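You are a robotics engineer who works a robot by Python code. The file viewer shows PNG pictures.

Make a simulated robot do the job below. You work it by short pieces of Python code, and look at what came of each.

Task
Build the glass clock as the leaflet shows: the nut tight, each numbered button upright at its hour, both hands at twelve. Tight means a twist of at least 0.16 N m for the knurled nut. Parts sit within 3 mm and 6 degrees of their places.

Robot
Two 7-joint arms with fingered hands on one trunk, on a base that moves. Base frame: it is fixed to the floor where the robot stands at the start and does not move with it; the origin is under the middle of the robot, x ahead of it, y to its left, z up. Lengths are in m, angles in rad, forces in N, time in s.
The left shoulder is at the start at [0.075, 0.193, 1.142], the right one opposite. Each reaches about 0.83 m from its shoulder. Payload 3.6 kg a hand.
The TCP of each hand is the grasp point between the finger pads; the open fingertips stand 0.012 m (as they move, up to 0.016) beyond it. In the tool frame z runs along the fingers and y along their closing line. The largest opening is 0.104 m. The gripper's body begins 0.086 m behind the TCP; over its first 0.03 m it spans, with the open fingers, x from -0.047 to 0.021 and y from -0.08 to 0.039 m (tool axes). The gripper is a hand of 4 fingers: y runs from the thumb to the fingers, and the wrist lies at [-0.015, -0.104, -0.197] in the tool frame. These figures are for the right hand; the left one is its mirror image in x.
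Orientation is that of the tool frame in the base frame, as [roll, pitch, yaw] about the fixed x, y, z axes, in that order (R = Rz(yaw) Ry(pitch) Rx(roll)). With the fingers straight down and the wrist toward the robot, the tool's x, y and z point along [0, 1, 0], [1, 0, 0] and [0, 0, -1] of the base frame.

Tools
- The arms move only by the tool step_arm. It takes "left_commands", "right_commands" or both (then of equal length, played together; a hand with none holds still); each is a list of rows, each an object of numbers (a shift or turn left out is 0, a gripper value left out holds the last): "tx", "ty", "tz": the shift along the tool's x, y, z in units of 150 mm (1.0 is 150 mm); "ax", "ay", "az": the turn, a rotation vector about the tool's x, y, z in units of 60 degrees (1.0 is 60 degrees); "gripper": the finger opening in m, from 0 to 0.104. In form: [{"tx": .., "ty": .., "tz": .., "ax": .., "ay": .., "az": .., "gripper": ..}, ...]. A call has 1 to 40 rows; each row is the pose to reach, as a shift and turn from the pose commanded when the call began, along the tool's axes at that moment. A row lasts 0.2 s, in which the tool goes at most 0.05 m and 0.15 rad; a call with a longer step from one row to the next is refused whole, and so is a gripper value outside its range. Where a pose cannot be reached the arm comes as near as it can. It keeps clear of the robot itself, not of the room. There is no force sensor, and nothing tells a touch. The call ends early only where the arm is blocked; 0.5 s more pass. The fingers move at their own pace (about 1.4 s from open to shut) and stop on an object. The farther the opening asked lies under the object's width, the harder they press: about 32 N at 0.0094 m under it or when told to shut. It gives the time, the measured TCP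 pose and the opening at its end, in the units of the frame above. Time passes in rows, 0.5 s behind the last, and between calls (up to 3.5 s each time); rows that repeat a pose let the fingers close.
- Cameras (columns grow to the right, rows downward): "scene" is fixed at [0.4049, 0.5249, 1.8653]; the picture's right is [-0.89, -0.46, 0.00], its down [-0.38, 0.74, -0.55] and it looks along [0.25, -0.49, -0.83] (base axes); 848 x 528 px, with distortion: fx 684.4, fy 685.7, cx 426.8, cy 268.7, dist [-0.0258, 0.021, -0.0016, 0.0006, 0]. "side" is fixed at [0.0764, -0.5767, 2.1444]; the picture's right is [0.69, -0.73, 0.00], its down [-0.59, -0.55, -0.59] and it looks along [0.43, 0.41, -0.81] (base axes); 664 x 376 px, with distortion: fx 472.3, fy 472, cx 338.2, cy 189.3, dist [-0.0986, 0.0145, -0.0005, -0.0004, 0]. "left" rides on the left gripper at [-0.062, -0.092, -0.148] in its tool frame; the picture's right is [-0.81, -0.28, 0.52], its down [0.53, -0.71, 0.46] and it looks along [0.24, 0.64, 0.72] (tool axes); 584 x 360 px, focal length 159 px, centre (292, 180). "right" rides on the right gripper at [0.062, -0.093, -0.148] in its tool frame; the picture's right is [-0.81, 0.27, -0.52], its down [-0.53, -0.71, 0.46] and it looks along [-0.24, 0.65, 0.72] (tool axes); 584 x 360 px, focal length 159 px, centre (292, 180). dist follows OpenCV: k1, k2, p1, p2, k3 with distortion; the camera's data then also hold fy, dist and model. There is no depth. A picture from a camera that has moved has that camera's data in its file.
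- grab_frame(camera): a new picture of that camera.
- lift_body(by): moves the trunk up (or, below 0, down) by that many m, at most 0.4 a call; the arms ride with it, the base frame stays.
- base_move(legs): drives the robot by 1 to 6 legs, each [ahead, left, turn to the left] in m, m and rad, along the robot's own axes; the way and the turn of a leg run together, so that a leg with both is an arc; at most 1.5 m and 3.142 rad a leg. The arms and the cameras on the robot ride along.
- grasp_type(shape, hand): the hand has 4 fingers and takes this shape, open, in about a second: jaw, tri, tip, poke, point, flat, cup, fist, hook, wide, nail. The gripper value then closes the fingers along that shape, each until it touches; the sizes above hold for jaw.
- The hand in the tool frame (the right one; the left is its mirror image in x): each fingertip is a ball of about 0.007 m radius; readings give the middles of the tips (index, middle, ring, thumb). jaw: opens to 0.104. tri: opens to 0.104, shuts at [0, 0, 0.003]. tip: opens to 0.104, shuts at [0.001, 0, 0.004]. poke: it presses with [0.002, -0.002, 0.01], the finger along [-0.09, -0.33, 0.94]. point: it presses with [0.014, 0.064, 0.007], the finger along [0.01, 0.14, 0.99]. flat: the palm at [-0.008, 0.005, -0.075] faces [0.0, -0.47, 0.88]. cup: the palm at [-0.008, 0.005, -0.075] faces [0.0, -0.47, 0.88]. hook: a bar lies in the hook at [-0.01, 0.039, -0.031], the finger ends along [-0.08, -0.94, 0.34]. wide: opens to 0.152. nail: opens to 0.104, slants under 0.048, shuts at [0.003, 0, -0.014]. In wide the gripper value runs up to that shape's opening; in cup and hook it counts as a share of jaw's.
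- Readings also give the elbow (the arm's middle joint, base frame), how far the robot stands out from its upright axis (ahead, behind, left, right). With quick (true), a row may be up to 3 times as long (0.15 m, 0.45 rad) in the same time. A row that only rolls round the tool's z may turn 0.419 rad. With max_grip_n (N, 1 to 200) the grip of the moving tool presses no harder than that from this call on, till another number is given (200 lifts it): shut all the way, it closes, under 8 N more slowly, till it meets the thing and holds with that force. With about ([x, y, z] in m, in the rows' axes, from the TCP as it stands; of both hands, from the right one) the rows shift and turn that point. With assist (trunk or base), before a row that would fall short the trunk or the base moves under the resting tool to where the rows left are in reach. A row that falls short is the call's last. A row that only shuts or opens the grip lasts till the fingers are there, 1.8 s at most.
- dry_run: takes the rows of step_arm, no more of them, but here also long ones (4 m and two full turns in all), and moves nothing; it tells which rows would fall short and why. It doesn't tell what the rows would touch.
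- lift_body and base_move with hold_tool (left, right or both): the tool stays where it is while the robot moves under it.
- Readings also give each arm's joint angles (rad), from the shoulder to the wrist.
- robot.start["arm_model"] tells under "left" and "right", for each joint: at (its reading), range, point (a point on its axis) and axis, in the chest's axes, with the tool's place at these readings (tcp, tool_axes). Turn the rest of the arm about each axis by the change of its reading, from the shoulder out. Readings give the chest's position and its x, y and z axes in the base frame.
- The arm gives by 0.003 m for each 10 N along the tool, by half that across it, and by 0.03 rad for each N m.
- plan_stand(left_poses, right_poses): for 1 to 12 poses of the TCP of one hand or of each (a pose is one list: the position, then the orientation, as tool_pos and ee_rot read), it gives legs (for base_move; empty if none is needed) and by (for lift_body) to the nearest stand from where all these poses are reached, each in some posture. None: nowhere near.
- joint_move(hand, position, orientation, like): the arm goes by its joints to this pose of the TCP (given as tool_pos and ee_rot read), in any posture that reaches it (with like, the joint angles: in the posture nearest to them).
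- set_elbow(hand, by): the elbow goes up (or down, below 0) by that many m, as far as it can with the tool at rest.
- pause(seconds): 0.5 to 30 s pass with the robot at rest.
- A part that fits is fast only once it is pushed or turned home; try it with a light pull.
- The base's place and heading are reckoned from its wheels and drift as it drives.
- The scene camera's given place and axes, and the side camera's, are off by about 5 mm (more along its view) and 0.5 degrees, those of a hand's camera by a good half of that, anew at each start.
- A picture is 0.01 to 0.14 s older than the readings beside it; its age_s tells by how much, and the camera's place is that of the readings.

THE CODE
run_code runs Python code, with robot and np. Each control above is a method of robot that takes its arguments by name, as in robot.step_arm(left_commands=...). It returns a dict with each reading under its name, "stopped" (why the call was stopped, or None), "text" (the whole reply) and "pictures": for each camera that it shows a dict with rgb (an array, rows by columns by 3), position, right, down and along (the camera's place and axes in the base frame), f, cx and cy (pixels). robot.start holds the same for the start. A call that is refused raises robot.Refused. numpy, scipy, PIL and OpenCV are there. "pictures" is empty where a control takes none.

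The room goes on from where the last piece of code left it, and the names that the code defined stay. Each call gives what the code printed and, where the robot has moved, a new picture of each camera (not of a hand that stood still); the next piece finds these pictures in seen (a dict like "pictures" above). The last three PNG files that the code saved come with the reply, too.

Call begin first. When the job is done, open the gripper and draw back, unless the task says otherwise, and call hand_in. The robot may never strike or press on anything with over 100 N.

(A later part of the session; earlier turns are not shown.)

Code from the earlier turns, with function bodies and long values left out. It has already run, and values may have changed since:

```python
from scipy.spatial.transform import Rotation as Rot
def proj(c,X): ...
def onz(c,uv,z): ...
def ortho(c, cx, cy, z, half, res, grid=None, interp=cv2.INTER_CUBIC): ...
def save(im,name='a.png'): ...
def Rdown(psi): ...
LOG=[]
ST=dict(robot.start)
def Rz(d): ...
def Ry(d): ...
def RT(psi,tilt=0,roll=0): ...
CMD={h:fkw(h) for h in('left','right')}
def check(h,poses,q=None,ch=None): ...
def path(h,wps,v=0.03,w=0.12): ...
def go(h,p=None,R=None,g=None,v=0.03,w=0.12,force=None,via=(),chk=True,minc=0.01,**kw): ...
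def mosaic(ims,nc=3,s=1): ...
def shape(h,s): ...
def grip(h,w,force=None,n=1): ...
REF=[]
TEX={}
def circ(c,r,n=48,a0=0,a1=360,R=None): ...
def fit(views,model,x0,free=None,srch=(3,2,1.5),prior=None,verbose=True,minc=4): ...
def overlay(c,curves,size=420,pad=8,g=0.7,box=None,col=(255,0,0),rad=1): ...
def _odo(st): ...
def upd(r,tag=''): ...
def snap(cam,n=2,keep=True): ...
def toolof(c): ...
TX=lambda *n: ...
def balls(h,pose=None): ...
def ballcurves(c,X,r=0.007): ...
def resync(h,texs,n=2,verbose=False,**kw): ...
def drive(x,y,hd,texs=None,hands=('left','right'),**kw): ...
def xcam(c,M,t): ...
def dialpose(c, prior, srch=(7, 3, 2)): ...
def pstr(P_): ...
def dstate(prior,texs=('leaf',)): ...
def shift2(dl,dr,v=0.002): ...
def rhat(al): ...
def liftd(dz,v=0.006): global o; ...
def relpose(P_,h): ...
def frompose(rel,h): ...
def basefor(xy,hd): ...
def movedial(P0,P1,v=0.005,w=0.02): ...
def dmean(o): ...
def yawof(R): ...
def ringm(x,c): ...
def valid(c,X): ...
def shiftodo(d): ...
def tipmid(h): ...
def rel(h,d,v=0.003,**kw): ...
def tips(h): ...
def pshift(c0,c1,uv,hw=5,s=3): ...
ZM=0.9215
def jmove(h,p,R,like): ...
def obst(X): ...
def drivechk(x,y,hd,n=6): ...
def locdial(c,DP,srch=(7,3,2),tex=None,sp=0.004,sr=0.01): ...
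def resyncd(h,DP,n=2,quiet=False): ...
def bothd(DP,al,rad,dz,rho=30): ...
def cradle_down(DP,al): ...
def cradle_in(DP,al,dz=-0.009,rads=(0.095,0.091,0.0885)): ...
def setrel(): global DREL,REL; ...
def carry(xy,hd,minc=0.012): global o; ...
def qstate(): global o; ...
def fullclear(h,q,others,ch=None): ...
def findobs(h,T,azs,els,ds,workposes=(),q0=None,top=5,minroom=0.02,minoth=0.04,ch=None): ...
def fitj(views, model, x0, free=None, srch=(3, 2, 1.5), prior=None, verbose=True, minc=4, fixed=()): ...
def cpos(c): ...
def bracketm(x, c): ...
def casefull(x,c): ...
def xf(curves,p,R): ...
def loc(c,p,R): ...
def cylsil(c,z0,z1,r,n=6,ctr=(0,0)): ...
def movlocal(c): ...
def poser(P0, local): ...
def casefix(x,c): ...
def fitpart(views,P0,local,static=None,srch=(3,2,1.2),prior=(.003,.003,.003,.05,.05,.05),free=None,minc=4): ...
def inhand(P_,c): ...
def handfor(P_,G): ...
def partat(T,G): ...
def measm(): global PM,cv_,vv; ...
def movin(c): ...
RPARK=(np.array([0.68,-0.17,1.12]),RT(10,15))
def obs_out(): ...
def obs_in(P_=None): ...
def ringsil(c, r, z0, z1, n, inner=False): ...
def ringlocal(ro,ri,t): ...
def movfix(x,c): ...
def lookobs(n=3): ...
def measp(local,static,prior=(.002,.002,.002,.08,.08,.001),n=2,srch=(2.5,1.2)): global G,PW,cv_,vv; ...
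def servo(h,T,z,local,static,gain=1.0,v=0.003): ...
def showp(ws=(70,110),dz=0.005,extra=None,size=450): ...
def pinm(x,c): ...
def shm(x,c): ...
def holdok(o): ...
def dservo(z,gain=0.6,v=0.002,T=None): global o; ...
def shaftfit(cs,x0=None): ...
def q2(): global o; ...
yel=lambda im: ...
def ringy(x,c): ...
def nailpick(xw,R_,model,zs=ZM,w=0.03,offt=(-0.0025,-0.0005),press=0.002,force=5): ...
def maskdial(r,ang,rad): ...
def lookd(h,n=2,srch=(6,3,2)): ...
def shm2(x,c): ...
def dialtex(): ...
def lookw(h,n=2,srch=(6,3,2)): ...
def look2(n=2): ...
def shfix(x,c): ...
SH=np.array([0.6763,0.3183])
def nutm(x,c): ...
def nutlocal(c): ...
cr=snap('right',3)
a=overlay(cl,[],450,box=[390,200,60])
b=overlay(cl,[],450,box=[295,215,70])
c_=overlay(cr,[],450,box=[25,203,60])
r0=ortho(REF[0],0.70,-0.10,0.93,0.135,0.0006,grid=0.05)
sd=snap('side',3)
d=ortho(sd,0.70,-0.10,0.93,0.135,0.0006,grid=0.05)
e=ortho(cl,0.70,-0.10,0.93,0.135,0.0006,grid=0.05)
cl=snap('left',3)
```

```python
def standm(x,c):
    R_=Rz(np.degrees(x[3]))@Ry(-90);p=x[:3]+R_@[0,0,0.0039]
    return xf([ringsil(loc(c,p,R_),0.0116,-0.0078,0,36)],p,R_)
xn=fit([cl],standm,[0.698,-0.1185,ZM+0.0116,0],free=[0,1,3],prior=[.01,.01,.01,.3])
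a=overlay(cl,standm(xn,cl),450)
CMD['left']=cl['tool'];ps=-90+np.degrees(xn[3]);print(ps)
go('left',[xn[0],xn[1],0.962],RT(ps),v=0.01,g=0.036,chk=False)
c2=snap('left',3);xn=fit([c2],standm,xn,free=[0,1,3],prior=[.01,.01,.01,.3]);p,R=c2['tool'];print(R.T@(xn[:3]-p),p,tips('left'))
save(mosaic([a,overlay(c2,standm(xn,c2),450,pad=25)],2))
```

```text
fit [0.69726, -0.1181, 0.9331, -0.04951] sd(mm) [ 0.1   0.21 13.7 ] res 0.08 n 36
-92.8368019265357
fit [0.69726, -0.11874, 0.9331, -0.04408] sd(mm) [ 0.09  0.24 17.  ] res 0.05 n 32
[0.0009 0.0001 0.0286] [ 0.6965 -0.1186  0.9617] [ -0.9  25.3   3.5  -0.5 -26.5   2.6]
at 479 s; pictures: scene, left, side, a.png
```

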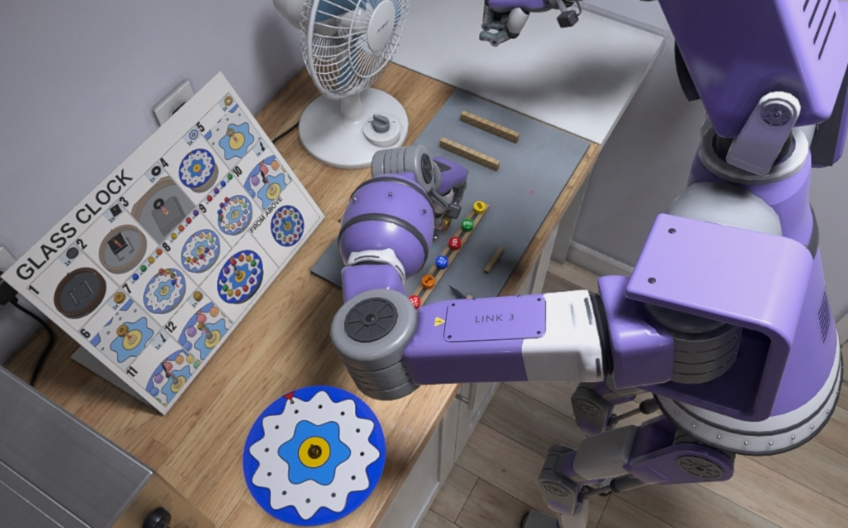

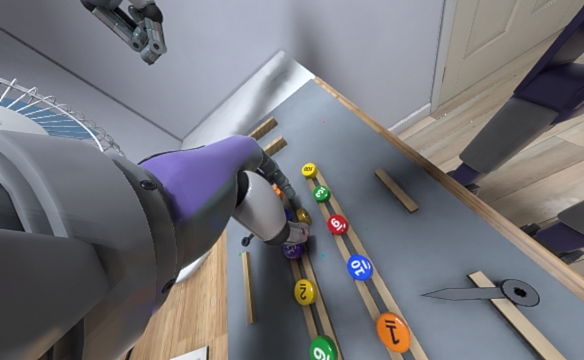

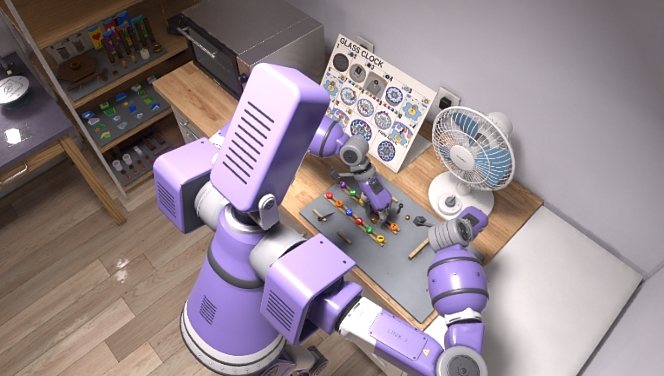

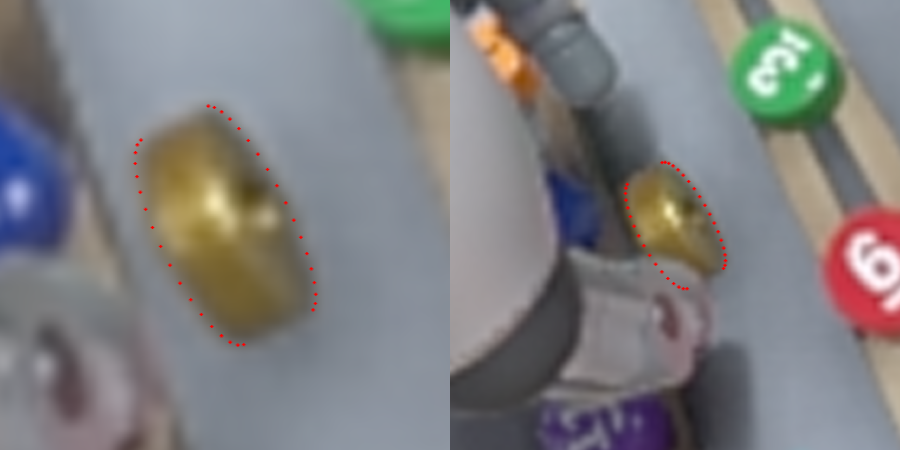

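```python
rel('left',[0.001,0,0.9362-CMD['left'][0][2]],v=0.005)
c2=snap('left',2);print(c2['tool'][0],tips('left'))
a=overlay(c2,standm(xn,c2),450,pad=25)
grip('left',0.0,force=4);print(ST['left_grip_width'],tips('left'))
rel('left',[0,0,0.004],v=0.002);print(ST['left_grip_width'],tips('left'))
c3=snap('left',2)
save(mosaic([a,overlay(c3,standm(xn+[0,0,0.004,0],c3),450,pad=25)],2))
```

```text
[ 0.6988 -0.1186  0.9362] [ -0.9  25.3   3.5  -0.5 -26.5   2.6]
0.0177 [ -0.2  16.3   3.6  -0.1 -17.1   2.8]
0.0172 [ -0.2  16.3   3.6  -0.1 -17.1   2.8]
at 483 s; pictures: scene, left, side, a.png
```

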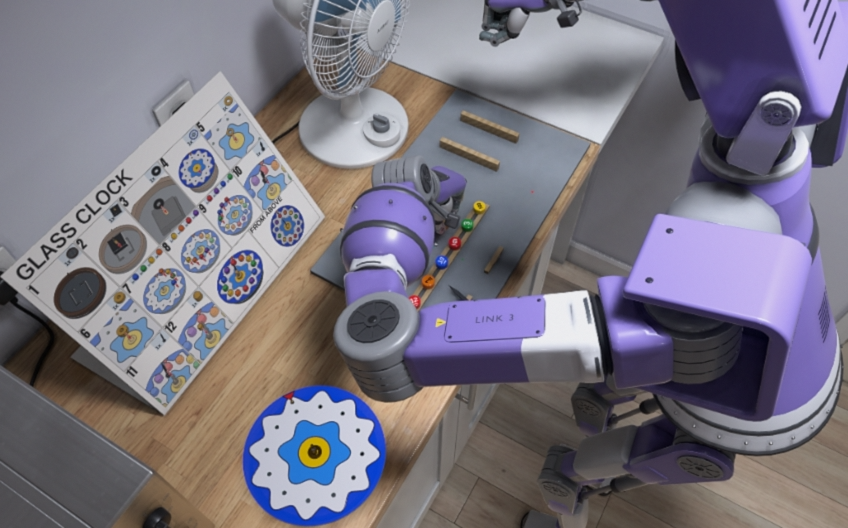

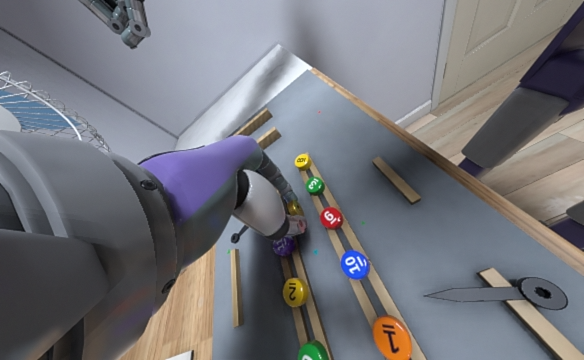

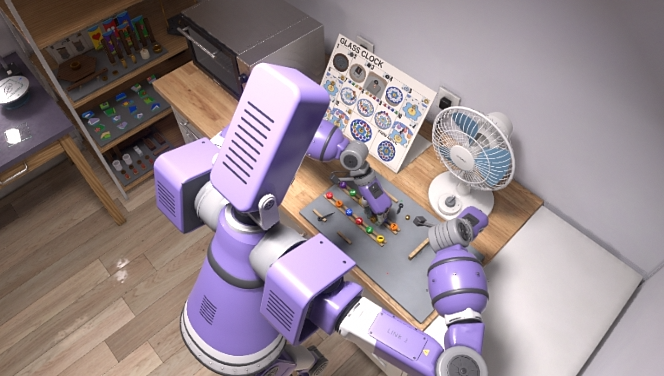

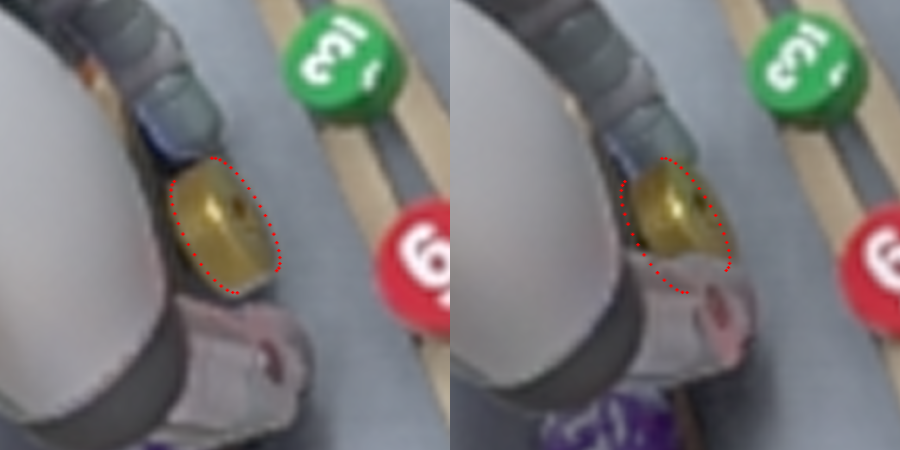

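```python
R0=CMD['left'][1];pn=np.array([0,0,0.0035])
go('left',[0.692,-0.232,0.9415],R0,v=0.012,chk=False);print(ST['left_grip_width'],tips('left'))
go('left',[0.635,-0.238,0.9415],R0,v=0.012,chk=False);print(ST['left_grip_width'],tips('left'))
R1=RT(-90,0,42);pc=np.array([0.635,-0.238,ZM+0.016])
print(check('left',path('left',[(pc-R1@pn,R1)])))
go('left',pc-R1@pn,R1,v=0.012,w=0.08,chk=False);print(ST['left_grip_width'],tips('left'))
rel('left',[0,0,-0.0045],v=0.002);print(ST['left_grip_width'],tips('left'))
c3=snap('left',2);cr=snap('right',2);print(c3['tool'][0]+c3['tool'][1]@pn)
save(mosaic([overlay(c,[],450,box=[*proj(c,pc)[0],60]) for c in(c3,cr)],2))
```

```text
0.0172 [ -0.2  16.3   3.6  -0.1 -17.1   2.8]
0.0172 [ -0.2  16.3   3.6  -0.1 -17.1   2.8]
{'err': np.float64(0.0), 'room': (0.004, 'mat/fing'), 'other': (0.119, 'fore/cam'), 'q': array([ 1.35,  0.19, -1.81,  2.05,  0.1 , -1.16,  0.33]), 'margin': 0.46}
0.0172 [ -0.2  16.3   3.6  -0.1 -17.1   2.8]
0.0172 [ -0.2  16.3   3.6  -0.1 -17.1   2.8]
[ 0.6354 -0.2381  0.9334]
at 490 s; pictures: scene, left, side, a.png
```

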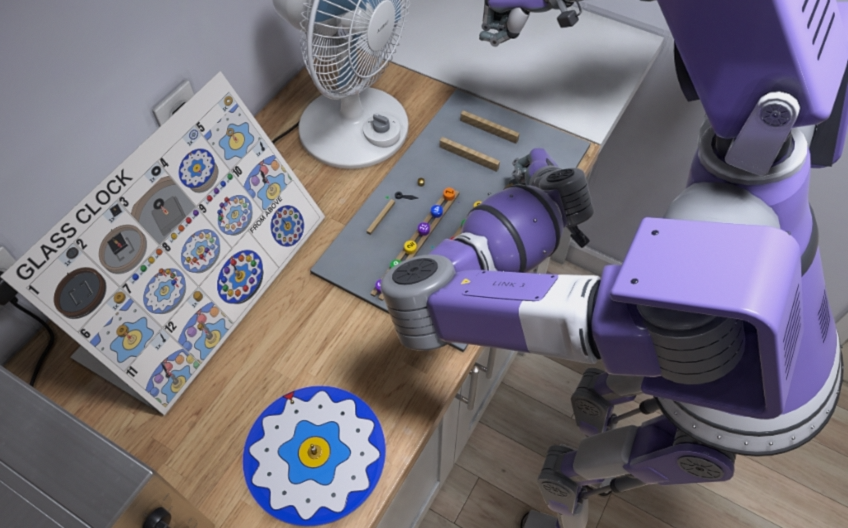

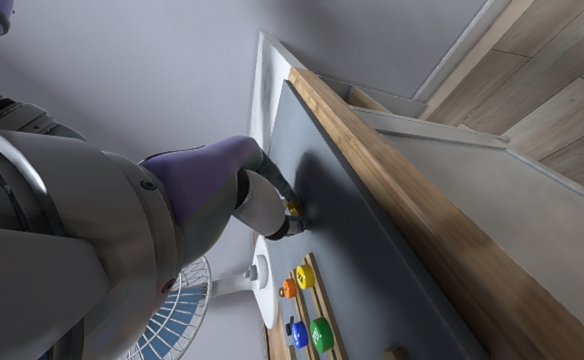

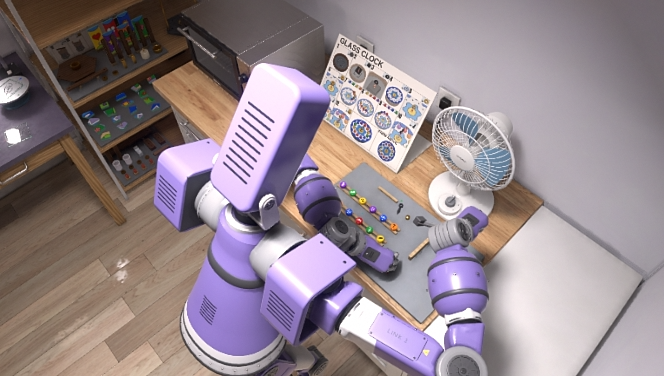

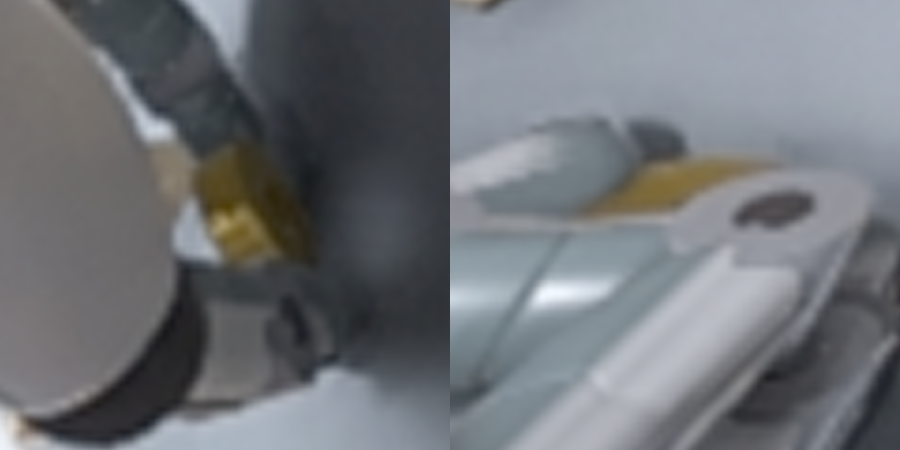

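```python
grip('left',0.04,n=2)
go('left',CMD['left'][0]+[-0.01,0,0.04],None,v=0.01,chk=False)
go('left',[0.635,-0.238,0.98],RT(-30),v=0.02)
shape('left','nail')
cl=snap('left',3);cr=snap('right',3)
save(mosaic([overlay(c,[],450,box=[*proj(c,[0.63,-0.238,0.925])[0],70]) for c in(cl,cr)],2))
```

```text
at 497 s; pictures: scene, left, side, a.png
```

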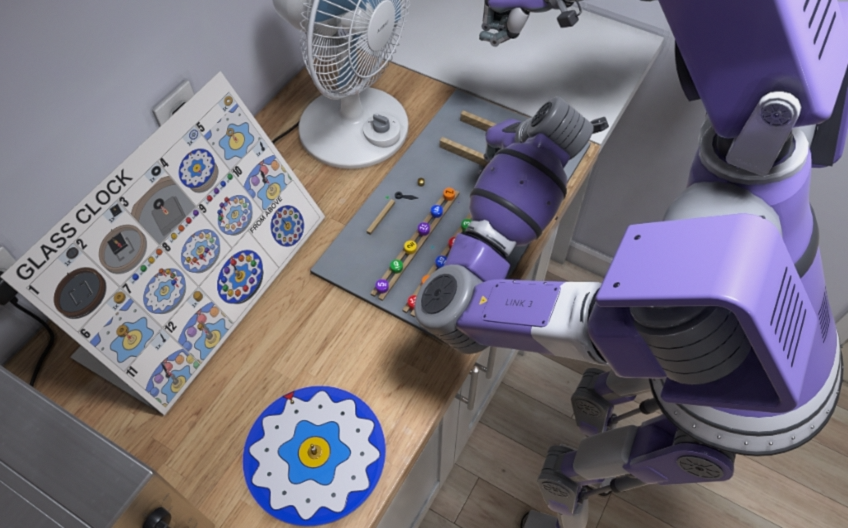

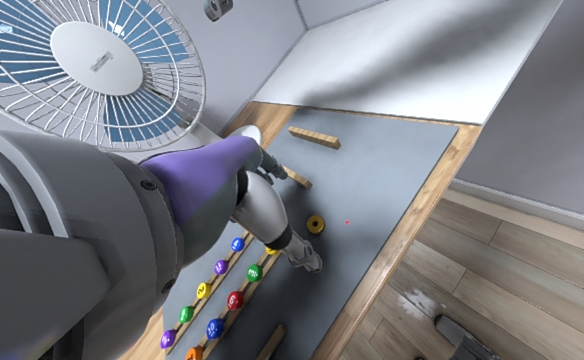

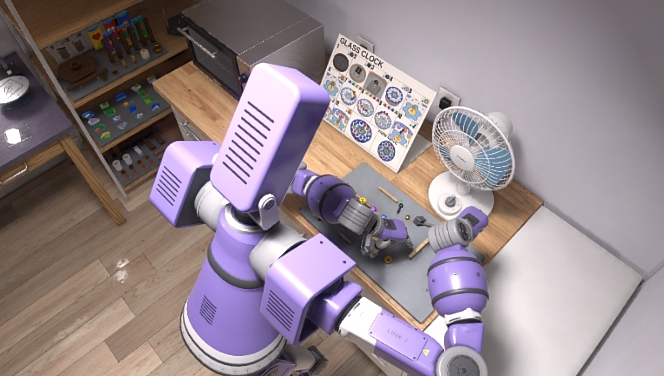

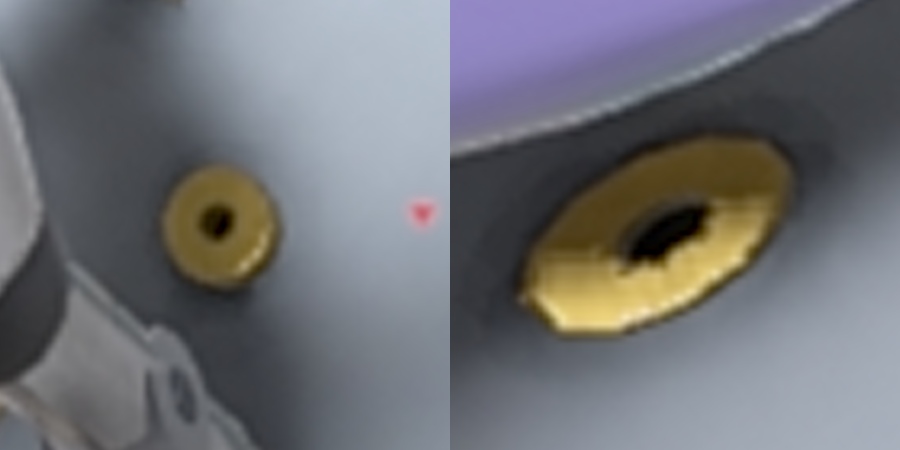

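```python
def nutflat(x,c): return xf(nutlocal(loc(c,x[:3],np.eye(3))),x[:3],np.eye(3))
xn=fit([cl],nutflat,[*onz(cl,[315,224.5],ZM+0.006)[0][:2],ZM+0.0078] if np.ndim(onz(cl,[315,224.5],ZM))>1 else [*onz(cl,[315,224.5],ZM+0.006)[:2],ZM+0.0078],free=[0,1])
c,x=nailpick(xn,RT(-30),nutflat,w=0.034,press=0.001)
cr=snap('right',2)
print(tips('left'))
save(mosaic([overlay(k,nutflat(x,k),450,pad=25) for k in(c,cr)],2))
```

```text
fit [0.63006, -0.23768, 0.9293] sd(mm) [0.14 0.13] res 0.17 n 44
fit [0.62959, -0.23814, 0.9293] sd(mm) [0.11 0.1 ] res 0.15 n 46
err [-1.1771  0.0924] [ 0.6325 -0.2363  0.921 ]
fit [0.62925, -0.2381, 0.9293] sd(mm) [0.18 0.15] res 0.24 n 44
in tool [-0.0018 -0.0004 -0.0138] [ 0.6305 -0.2367  0.9155] [ 0.6308 -0.2357  0.9138]
[ -1.3  25.3 -13.5  -0.3 -24.1 -14.7]
at 501 s; pictures: scene, left, side, a.png
```

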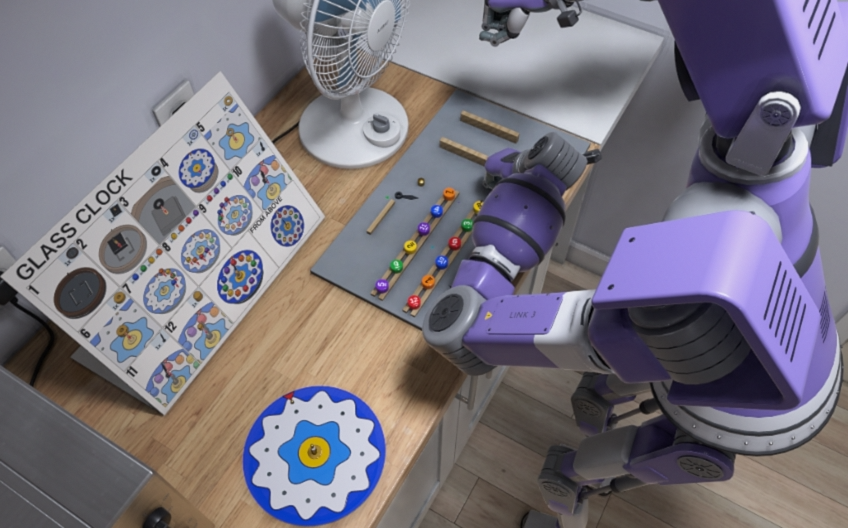

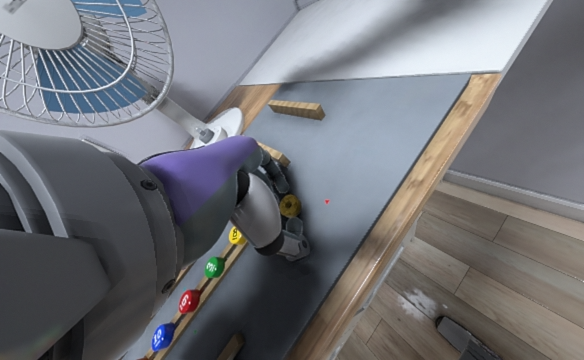

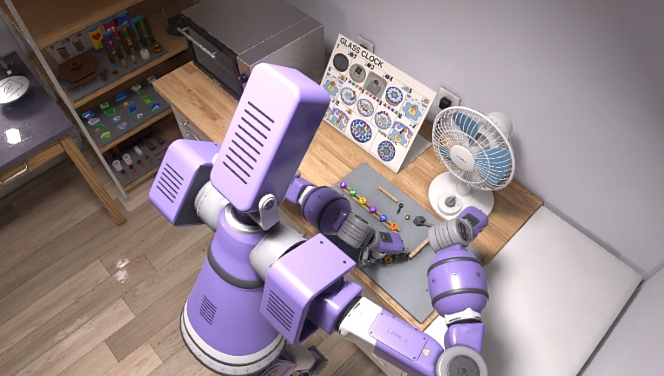

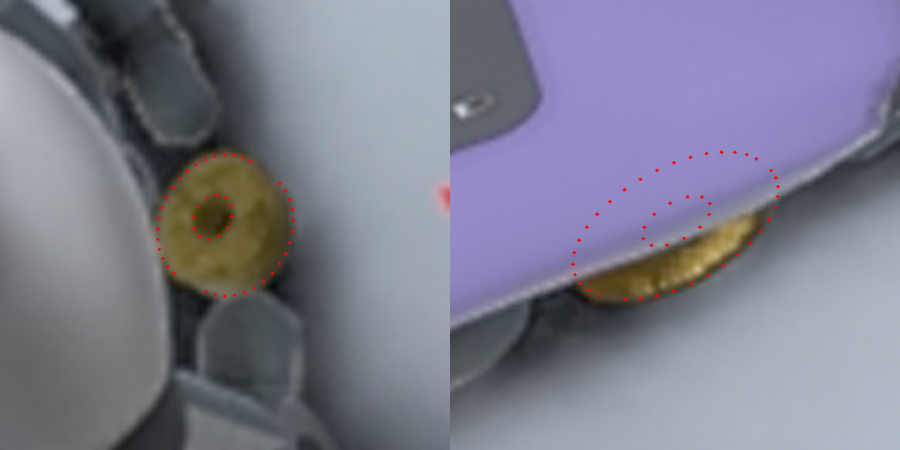

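```python
grip('left',0.0,force=5);print(ST['left_grip_width'],tips('left'))
rel('left',[0,0,0.010],v=0.003);print(ST['left_grip_width'],tips('left'))
c1=snap('left',2)
for k in range(3):
    upd(robot.pause(seconds=4));print(ST['left_grip_width'],tips('left'))
c2=snap('left',2);cr=snap('right',2)
out=[]
for c in(c1,c2):
    p,R=c['tool'];PW,vv,cv_=fitpart([c],(p+R@[-0.002,0,-0.0138],np.eye(3)),nutlocal,prior=(.002,.002,.001,.08,.08,.001),srch=(2.5,1.2),free=[]) if False else (None,None,None)
    x=fit([c],nutflat,p+R@[-0.002,0,-0.0138],free=[0,1]);print(R.T@(x-p));out.append(overlay(c,nutflat(x,c),450,pad=20))
save(mosaic(out+[overlay(cr,nutflat(x,cr),450,pad=25)],3))
```

```text
0.0258 [ -2.9  18.1 -14.3  -2.  -19.6 -14.8]
0.0194 [ -3.   15.9 -13.5  -1.8 -18.4 -14.8]
0.0194 [ -3.   15.9 -13.5  -1.8 -18.4 -14.8]
0.0194 [ -3.   15.9 -13.5  -1.8 -18.4 -14.8]
0.0194 [ -3.   15.9 -13.5  -1.8 -18.4 -14.8]
fit [0.62987, -0.23566, 0.93851] sd(mm) [0.3  0.31] res 0.37 n 32
[-0.0003 -0.0007 -0.0138]
fit [0.62978, -0.23585, 0.93855] sd(mm) [0.33 0.33] res 0.41 n 32
[-0.0003 -0.0007 -0.0138]
at 514 s; pictures: scene, left, side, a.png
```

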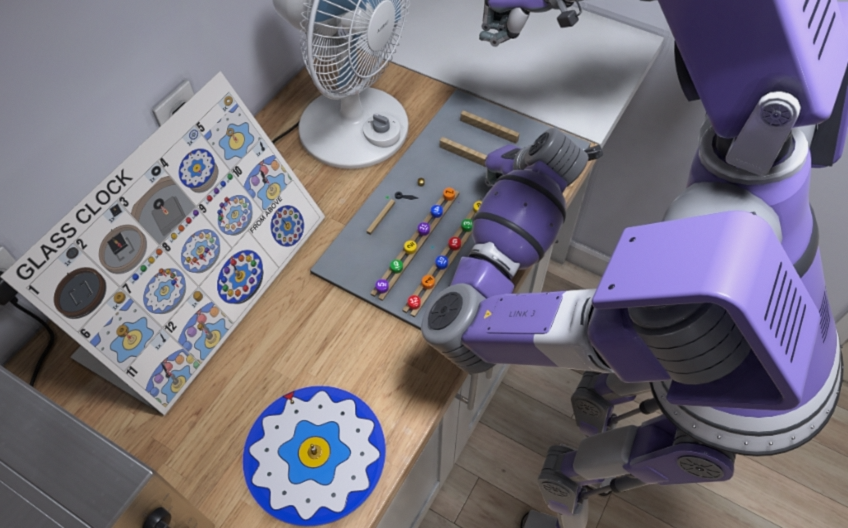

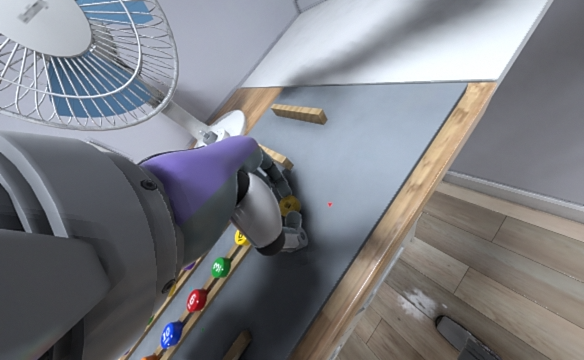

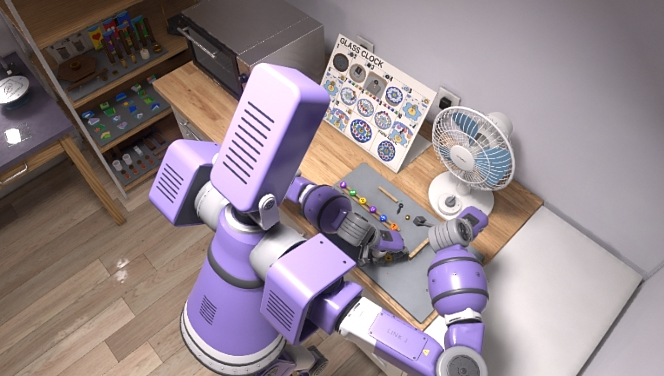

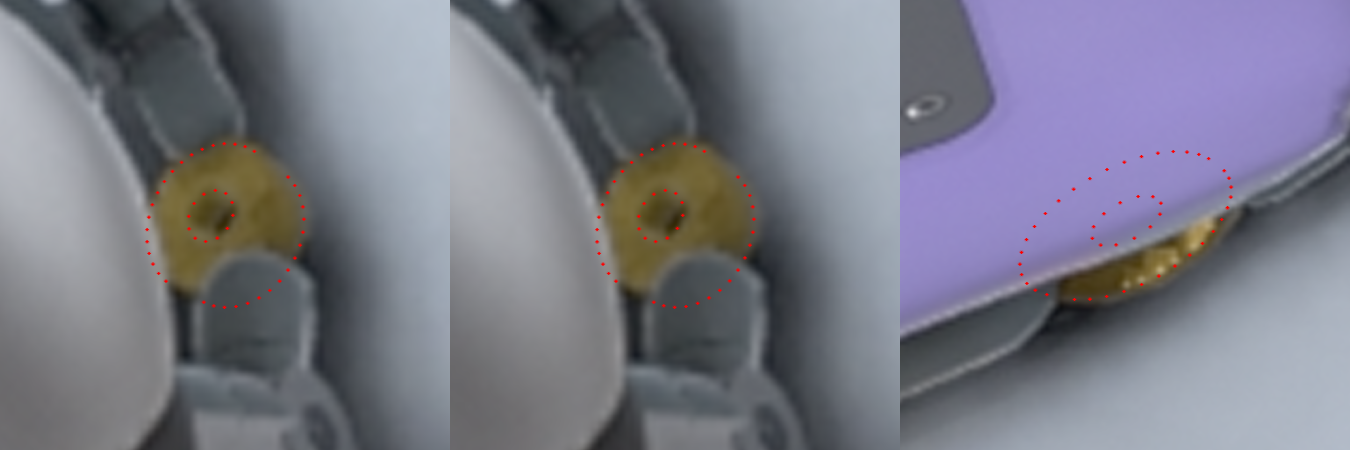

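```python
T_=CMD['left'][0]+[0,0,0.01]
res=findobs('right',T_,[50,65,80,95],[25,35,45],[0.15,0.18,0.22],workposes=[CMD['left']],minoth=0.03)
```

```text
(65, 45, 0.15, (35, 40, 0), array([ 0.7581, -0.287 ,  0.9859])) (array([ 89., 240.]), 0.057, 'mat', 0.052, 0.24)
(80, 45, 0.15, (50, 40, 0), array([ 0.767 , -0.2523,  0.9859])) (array([ 89., 240.]), 0.057, 'mat', 0.047, 0.26)
(95, 45, 0.15, (65, 40, 0), array([ 0.7667, -0.2165,  0.9859])) (array([ 89., 240.]), 0.057, 'mat', 0.042, 0.31)
(65, 35, 0.15, (50, 40, -20), array([ 0.7571, -0.3043,  0.989 ])) (array([ 91., 161.]), 0.043, 'mat', 0.058, 0.14)
(80, 35, 0.15, (65, 40, -20), array([ 0.7706, -0.2693,  0.989 ])) (array([ 91., 161.]), 0.043, 'mat', 0.051, 0.18)
at 514 s; pictures: none, as the robot has not moved
```

```python
r=res[0];go('right',r[5],r[6],via=[(r[5]+[0,-0.03,0.04],r[6])],v=0.02)
cl=lookw('left',3);cr=lookw('right',3);print(cl['ok'],cr['ok'])
p,R=toolof(cl)
PW,vv,cv_=fitpart([cl,cr],(p+R@[-0.001,0,-0.0138],np.eye(3)),nutlocal,prior=(.003,.003,.003,.3,.3,.001),srch=(4,2.5,1.2))
G=inhand(PW,vv[0]);print(G[0],tips('left'));showp((50,80),dz=0.004)
```

```text
False True
part [ 0.6302 -0.2377  0.9395] yaw -0.00 tilt [-0.39 -0.39] sd [ 1.08  0.85  0.96 13.89 12.73  1.  ] res 0.21
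[-0.001  -0.0012 -0.0147] [ -3.   15.9 -13.5  -1.8 -18.4 -14.8]
at 518 s; pictures: scene, right, side, a.png
```

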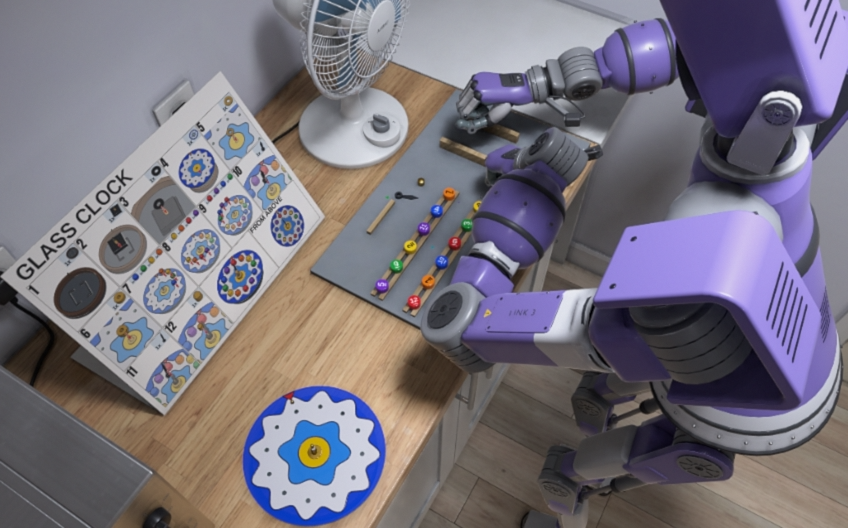

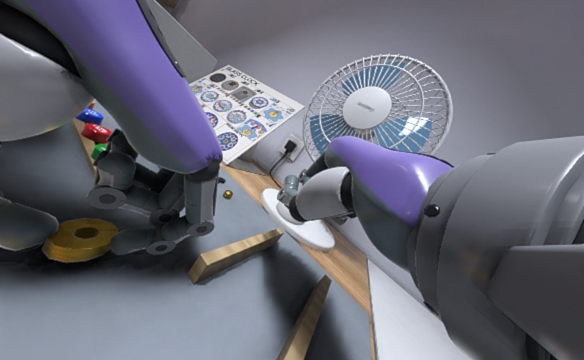

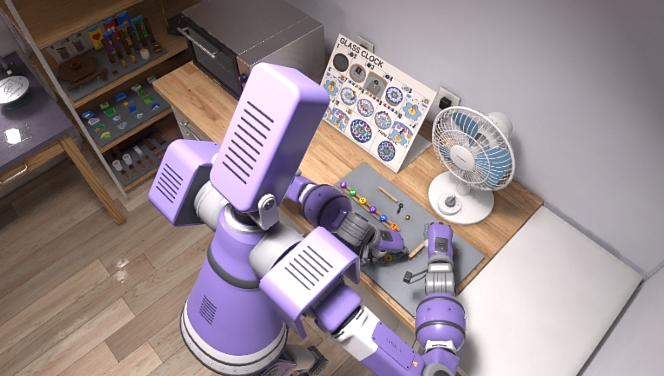

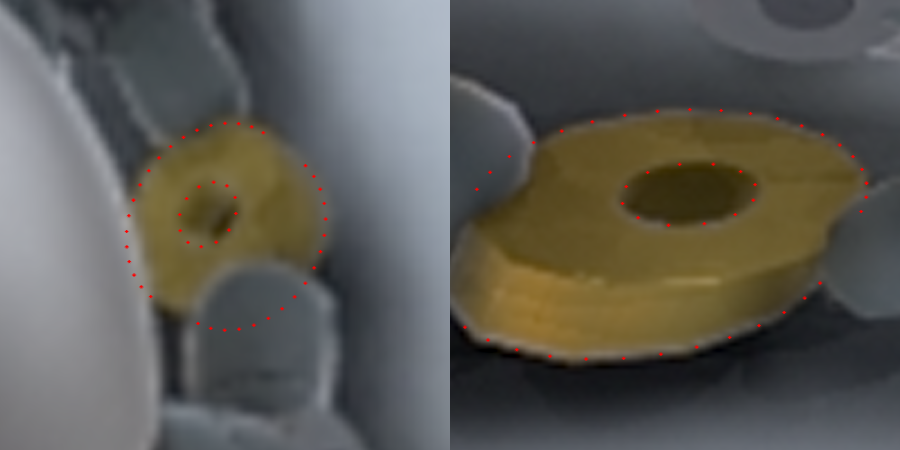

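```python
go('right',[0.76,-0.38,1.10],RT(5,15),via=[(r[5]+[0,-0.04,0.04],r[6])],v=0.025)
go('left',[0.635,-0.20,0.97],RT(-25),v=0.012);print(ST['left_grip_width'],tips('left'))
go('left',[0.70,-0.04,0.985],RT(-10),v=0.02);print(ST['left_grip_width'],tips('left'))
print(drivechk(0.22,0.10,0.0))
c=snap('left',2);save(overlay(c,[],400,box=[290,205,50]))
```

```text
Traceback (most recent call last):
  File "code116", line 2, in <module>
    go('left',[0.635,-0.20,0.97],RT(-25),v=0.012);print(ST['left_grip_width'],tips('left'))
    ~~^^^^^^^^^^^^^^^^^^^^^^^^^^^^^^^^^^^^^^^^^^^
  File "code9", line 80, in go
    if c['err']>0.004 or c['room'][0]<minc or c['other'][0]<0.0: raise RuntimeError(str(c))
                                                                 ^^^^^^^^^^^^^^^^^^^^^^^^^^
RuntimeError: {'err': np.float64(0.0), 'room': (0.0, 'mat/fing'), 'other': (0.116, 'fore/cam'), 'q': array([ 1.16,  0.16, -1.4 ,  2.06,  0.37, -1.67,  1.16]), 'margin': 0.34}
at 521 s; pictures: scene, right, side
```

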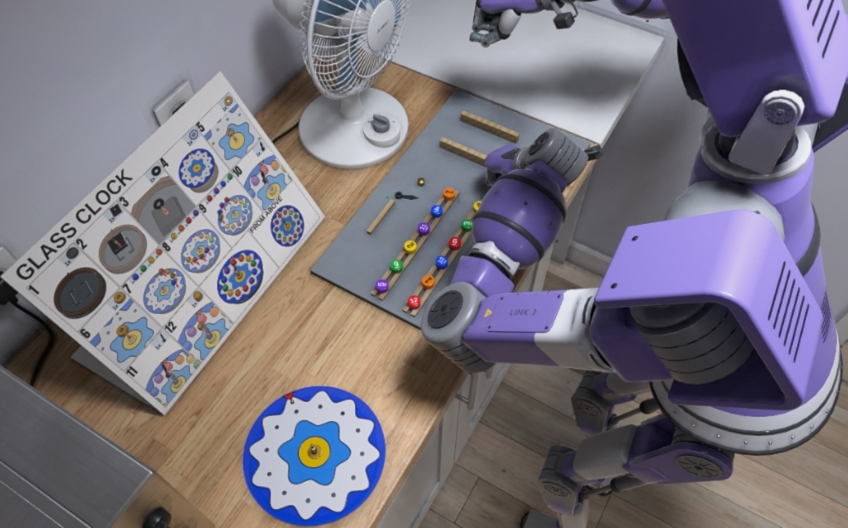

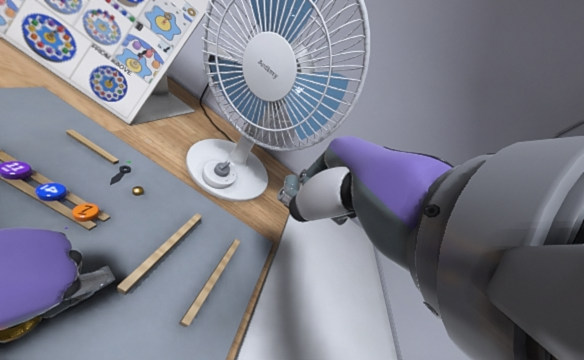

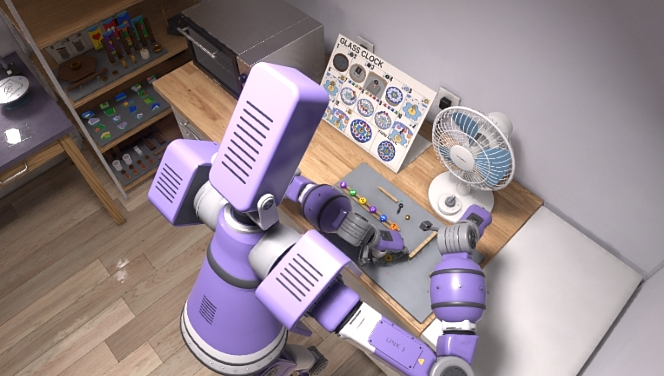

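```python
rel('left',[0,0,0.035],v=0.008);print(ST['left_grip_width'],tips('left'))
go('left',[0.635,-0.20,0.97],RT(-25),v=0.012);print(ST['left_grip_width'],tips('left'))
go('left',[0.70,-0.04,0.985],RT(-10),v=0.02);print(ST['left_grip_width'],tips('left'))
print(drivechk(0.22,0.10,0.0))
c=snap('left',2);save(overlay(c,[],400,box=[290,205,50]))
```

```text
0.0195 [ -3.3  17.  -13.9  -1.9 -19.9 -14.7]
0.0195 [ -3.3  17.  -13.9  -1.9 -19.9 -14.7]
0.0195 [ -3.3  17.  -13.9  -1.9 -19.9 -14.7]
(0.037, 'mat/fing')
at 525 s; pictures: scene, left, side, a.png
```

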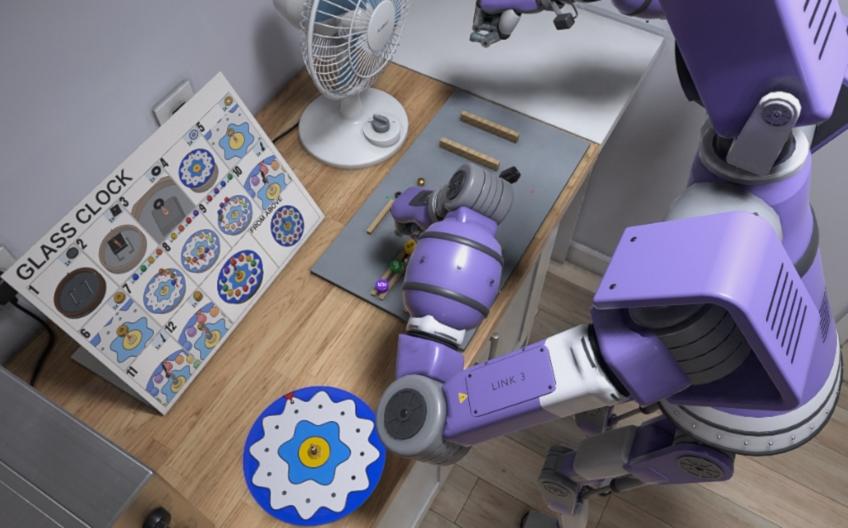

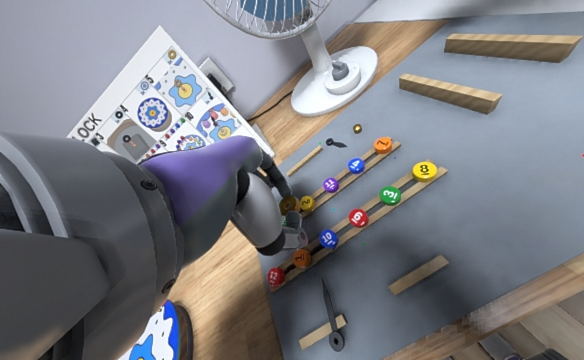

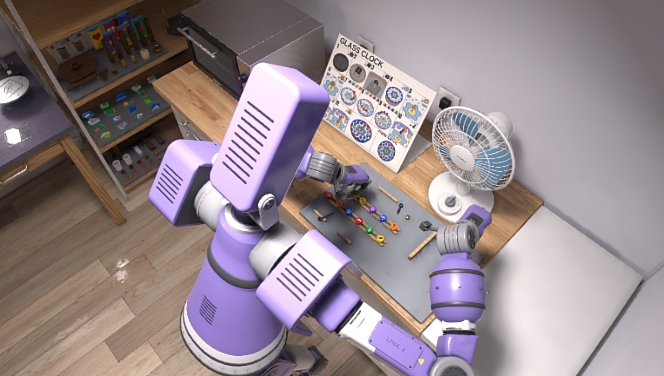

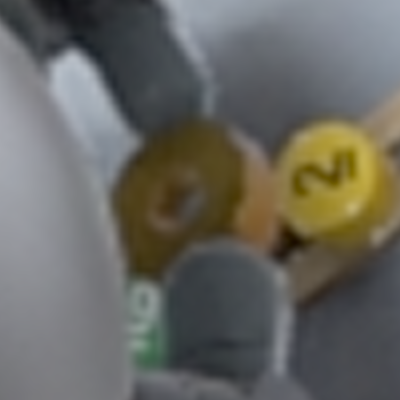

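```python
drive(0.22,0.10,0.0,texs=TX('leaf'));print(ST['left_grip_width'],tips('left'))
G=(np.array([-0.001,-0.0012,-0.0147]),Rdown(0).T)
T0=handfor((np.r_[SH,0.994],Rz(10)),G);print(T0[0])
go('left',T0[0]+[0,0,0.012],T0[1],via=[([0.66,0.20,0.995],None)],v=0.02,minc=-0.01);print(ST['left_grip_width'],tips('left'))
go('right',*RPARK)
obs_in()
measp(nutlocal,None,prior=(.002,.002,.002,.1,.1,.001),srch=(4,2.5,1.2));print(G[0],[c['ok'] for c in vv]);showp((70,110),dz=0.012)
```

```text
odo fix [[-0.8, 0.4, -1.2], [-1.0, 0.4, -0.3]] [-0.31 -0.04]
base [ 0.2243  0.0923 -0.0007]
0.0195 [ -3.3  17.  -13.9  -1.9 -19.9 -14.7]
[0.6773 0.3195 0.9793]
0.0195 [ -3.3  17.  -13.9  -1.9 -19.9 -14.7]
part [0.6768 0.3197 1.0045] yaw 9.84 tilt [-0.18  2.43] sd [0.1  0.19 0.12 7.31 9.78 1.  ] res 0.18
[-0.0001 -0.0005 -0.0138] [True, True]
at 536 s; pictures: scene, right, left, side, a.png
```

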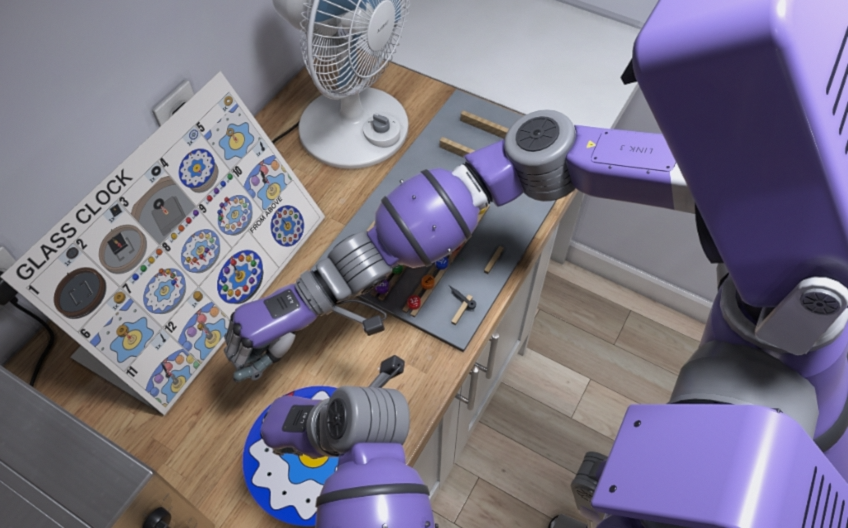

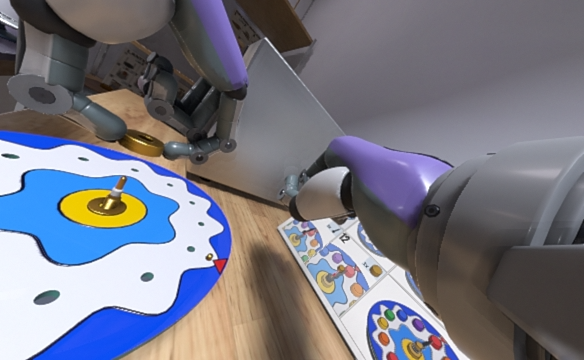

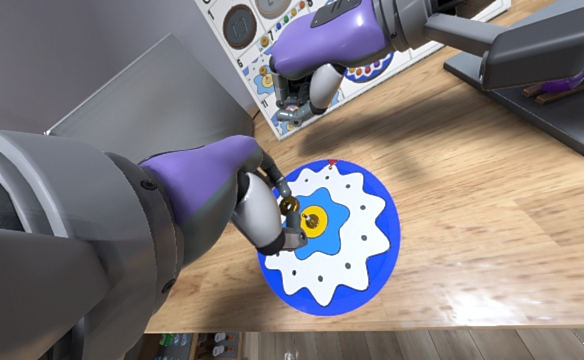

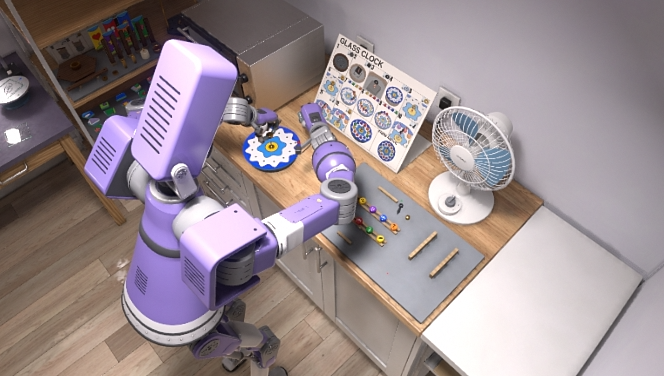

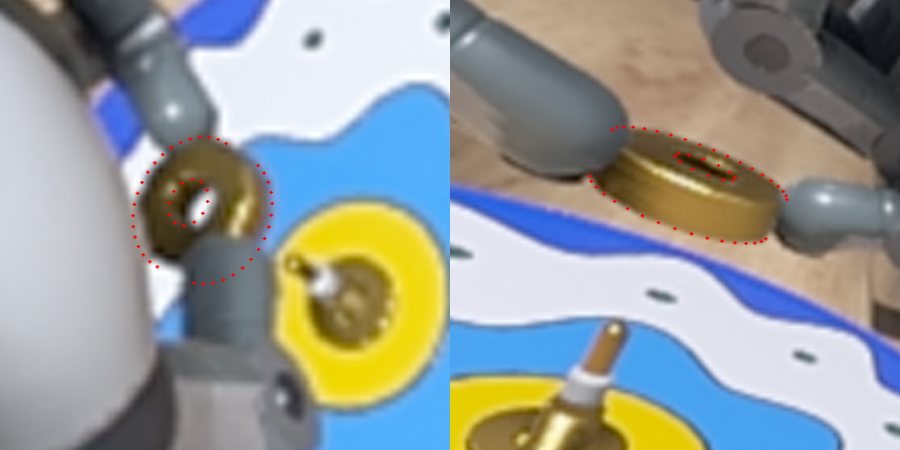

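```python
servo('left',SH,0.986,nutlocal,None,gain=0.8,v=0.005)
servo('left',SH,0.9825,nutlocal,None,gain=0.6,v=0.003)
print(G[0],tips('left'));showp((60,90),dz=0.010,extra=shfix)
```

```text
part [0.6759 0.3179 0.9877] yaw 9.83 tilt [0.08 3.16] sd [0.09 0.17 0.12 7.11 8.82 1.  ] res 0.14
part [0.6763 0.3184 0.9816] yaw 9.79 tilt [0.35 4.01] sd [ 0.1   0.18  0.15  7.18 10.18  1.  ] res 0.15
[-0.0001 -0.0006 -0.0141] [ -3.3  17.  -13.9  -1.9 -19.9 -14.7]
at 538 s; pictures: scene, left, side, a.png
```

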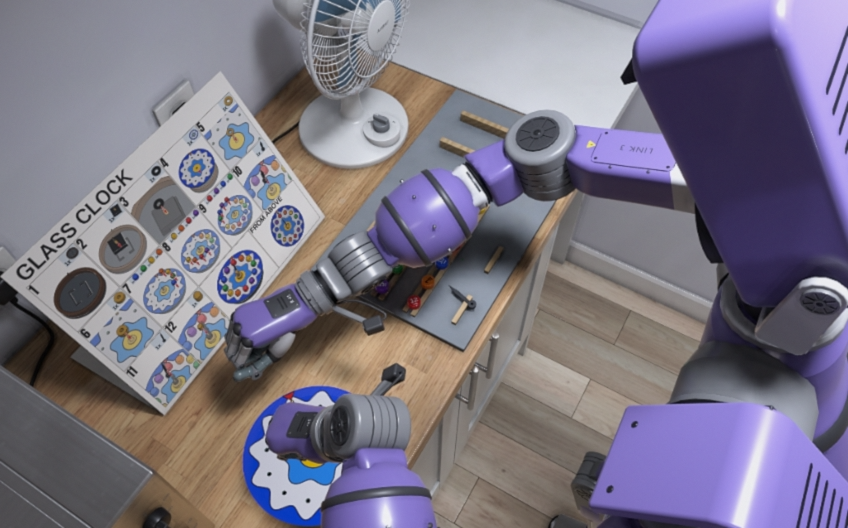

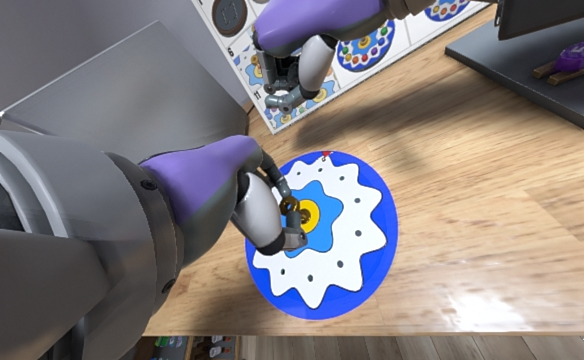

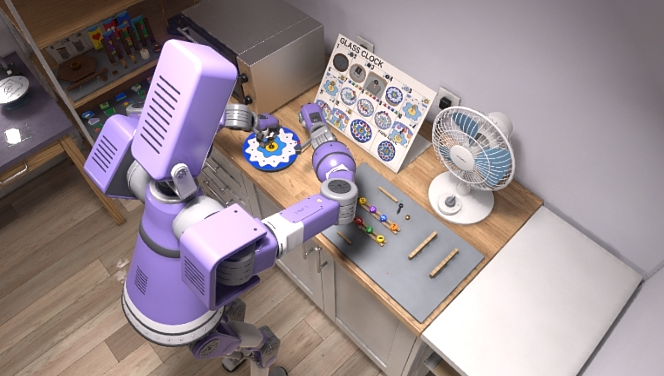

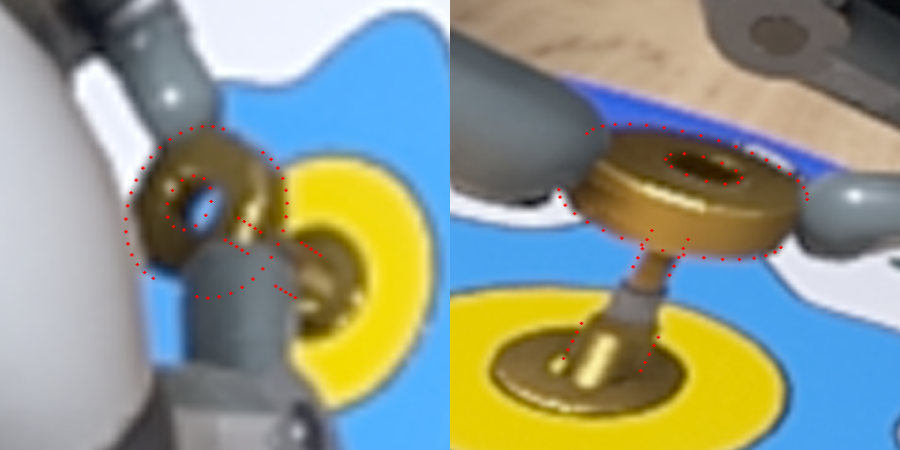

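```python
def nm(x,c):
    R_=Rot.from_rotvec([x[3],x[4],0]).as_matrix();l=loc(c,x[:3],R_)
    return xf([ringsil(l,x[5],-x[6],0,48),circ([0,0,0],x[7],16)],x[:3],R_)
cl,cr=look2(4)
x=fit([cl,cr],nm,[*PW[0],0,0.03,0.011,0.007,0.004],srch=(2,1.2,1),prior=[.003,.003,.003,.1,.1,.002,.002,.001])
print(np.degrees(x[3:5]))
save(mosaic([overlay(c,nm(x,c),500,pad=10) for c in(cl,cr)],2))
```

```text
fit [0.67652, 0.31815, 0.98175, -0.05538, 0.00124, 0.01142, 0.00776, 0.00374] sd(mm) [0.06 0.17 0.11 9.46 8.47 0.09 0.15 0.09] res 0.15 n 98
[-3.173   0.0712]
at 538 s; pictures: a.png
```

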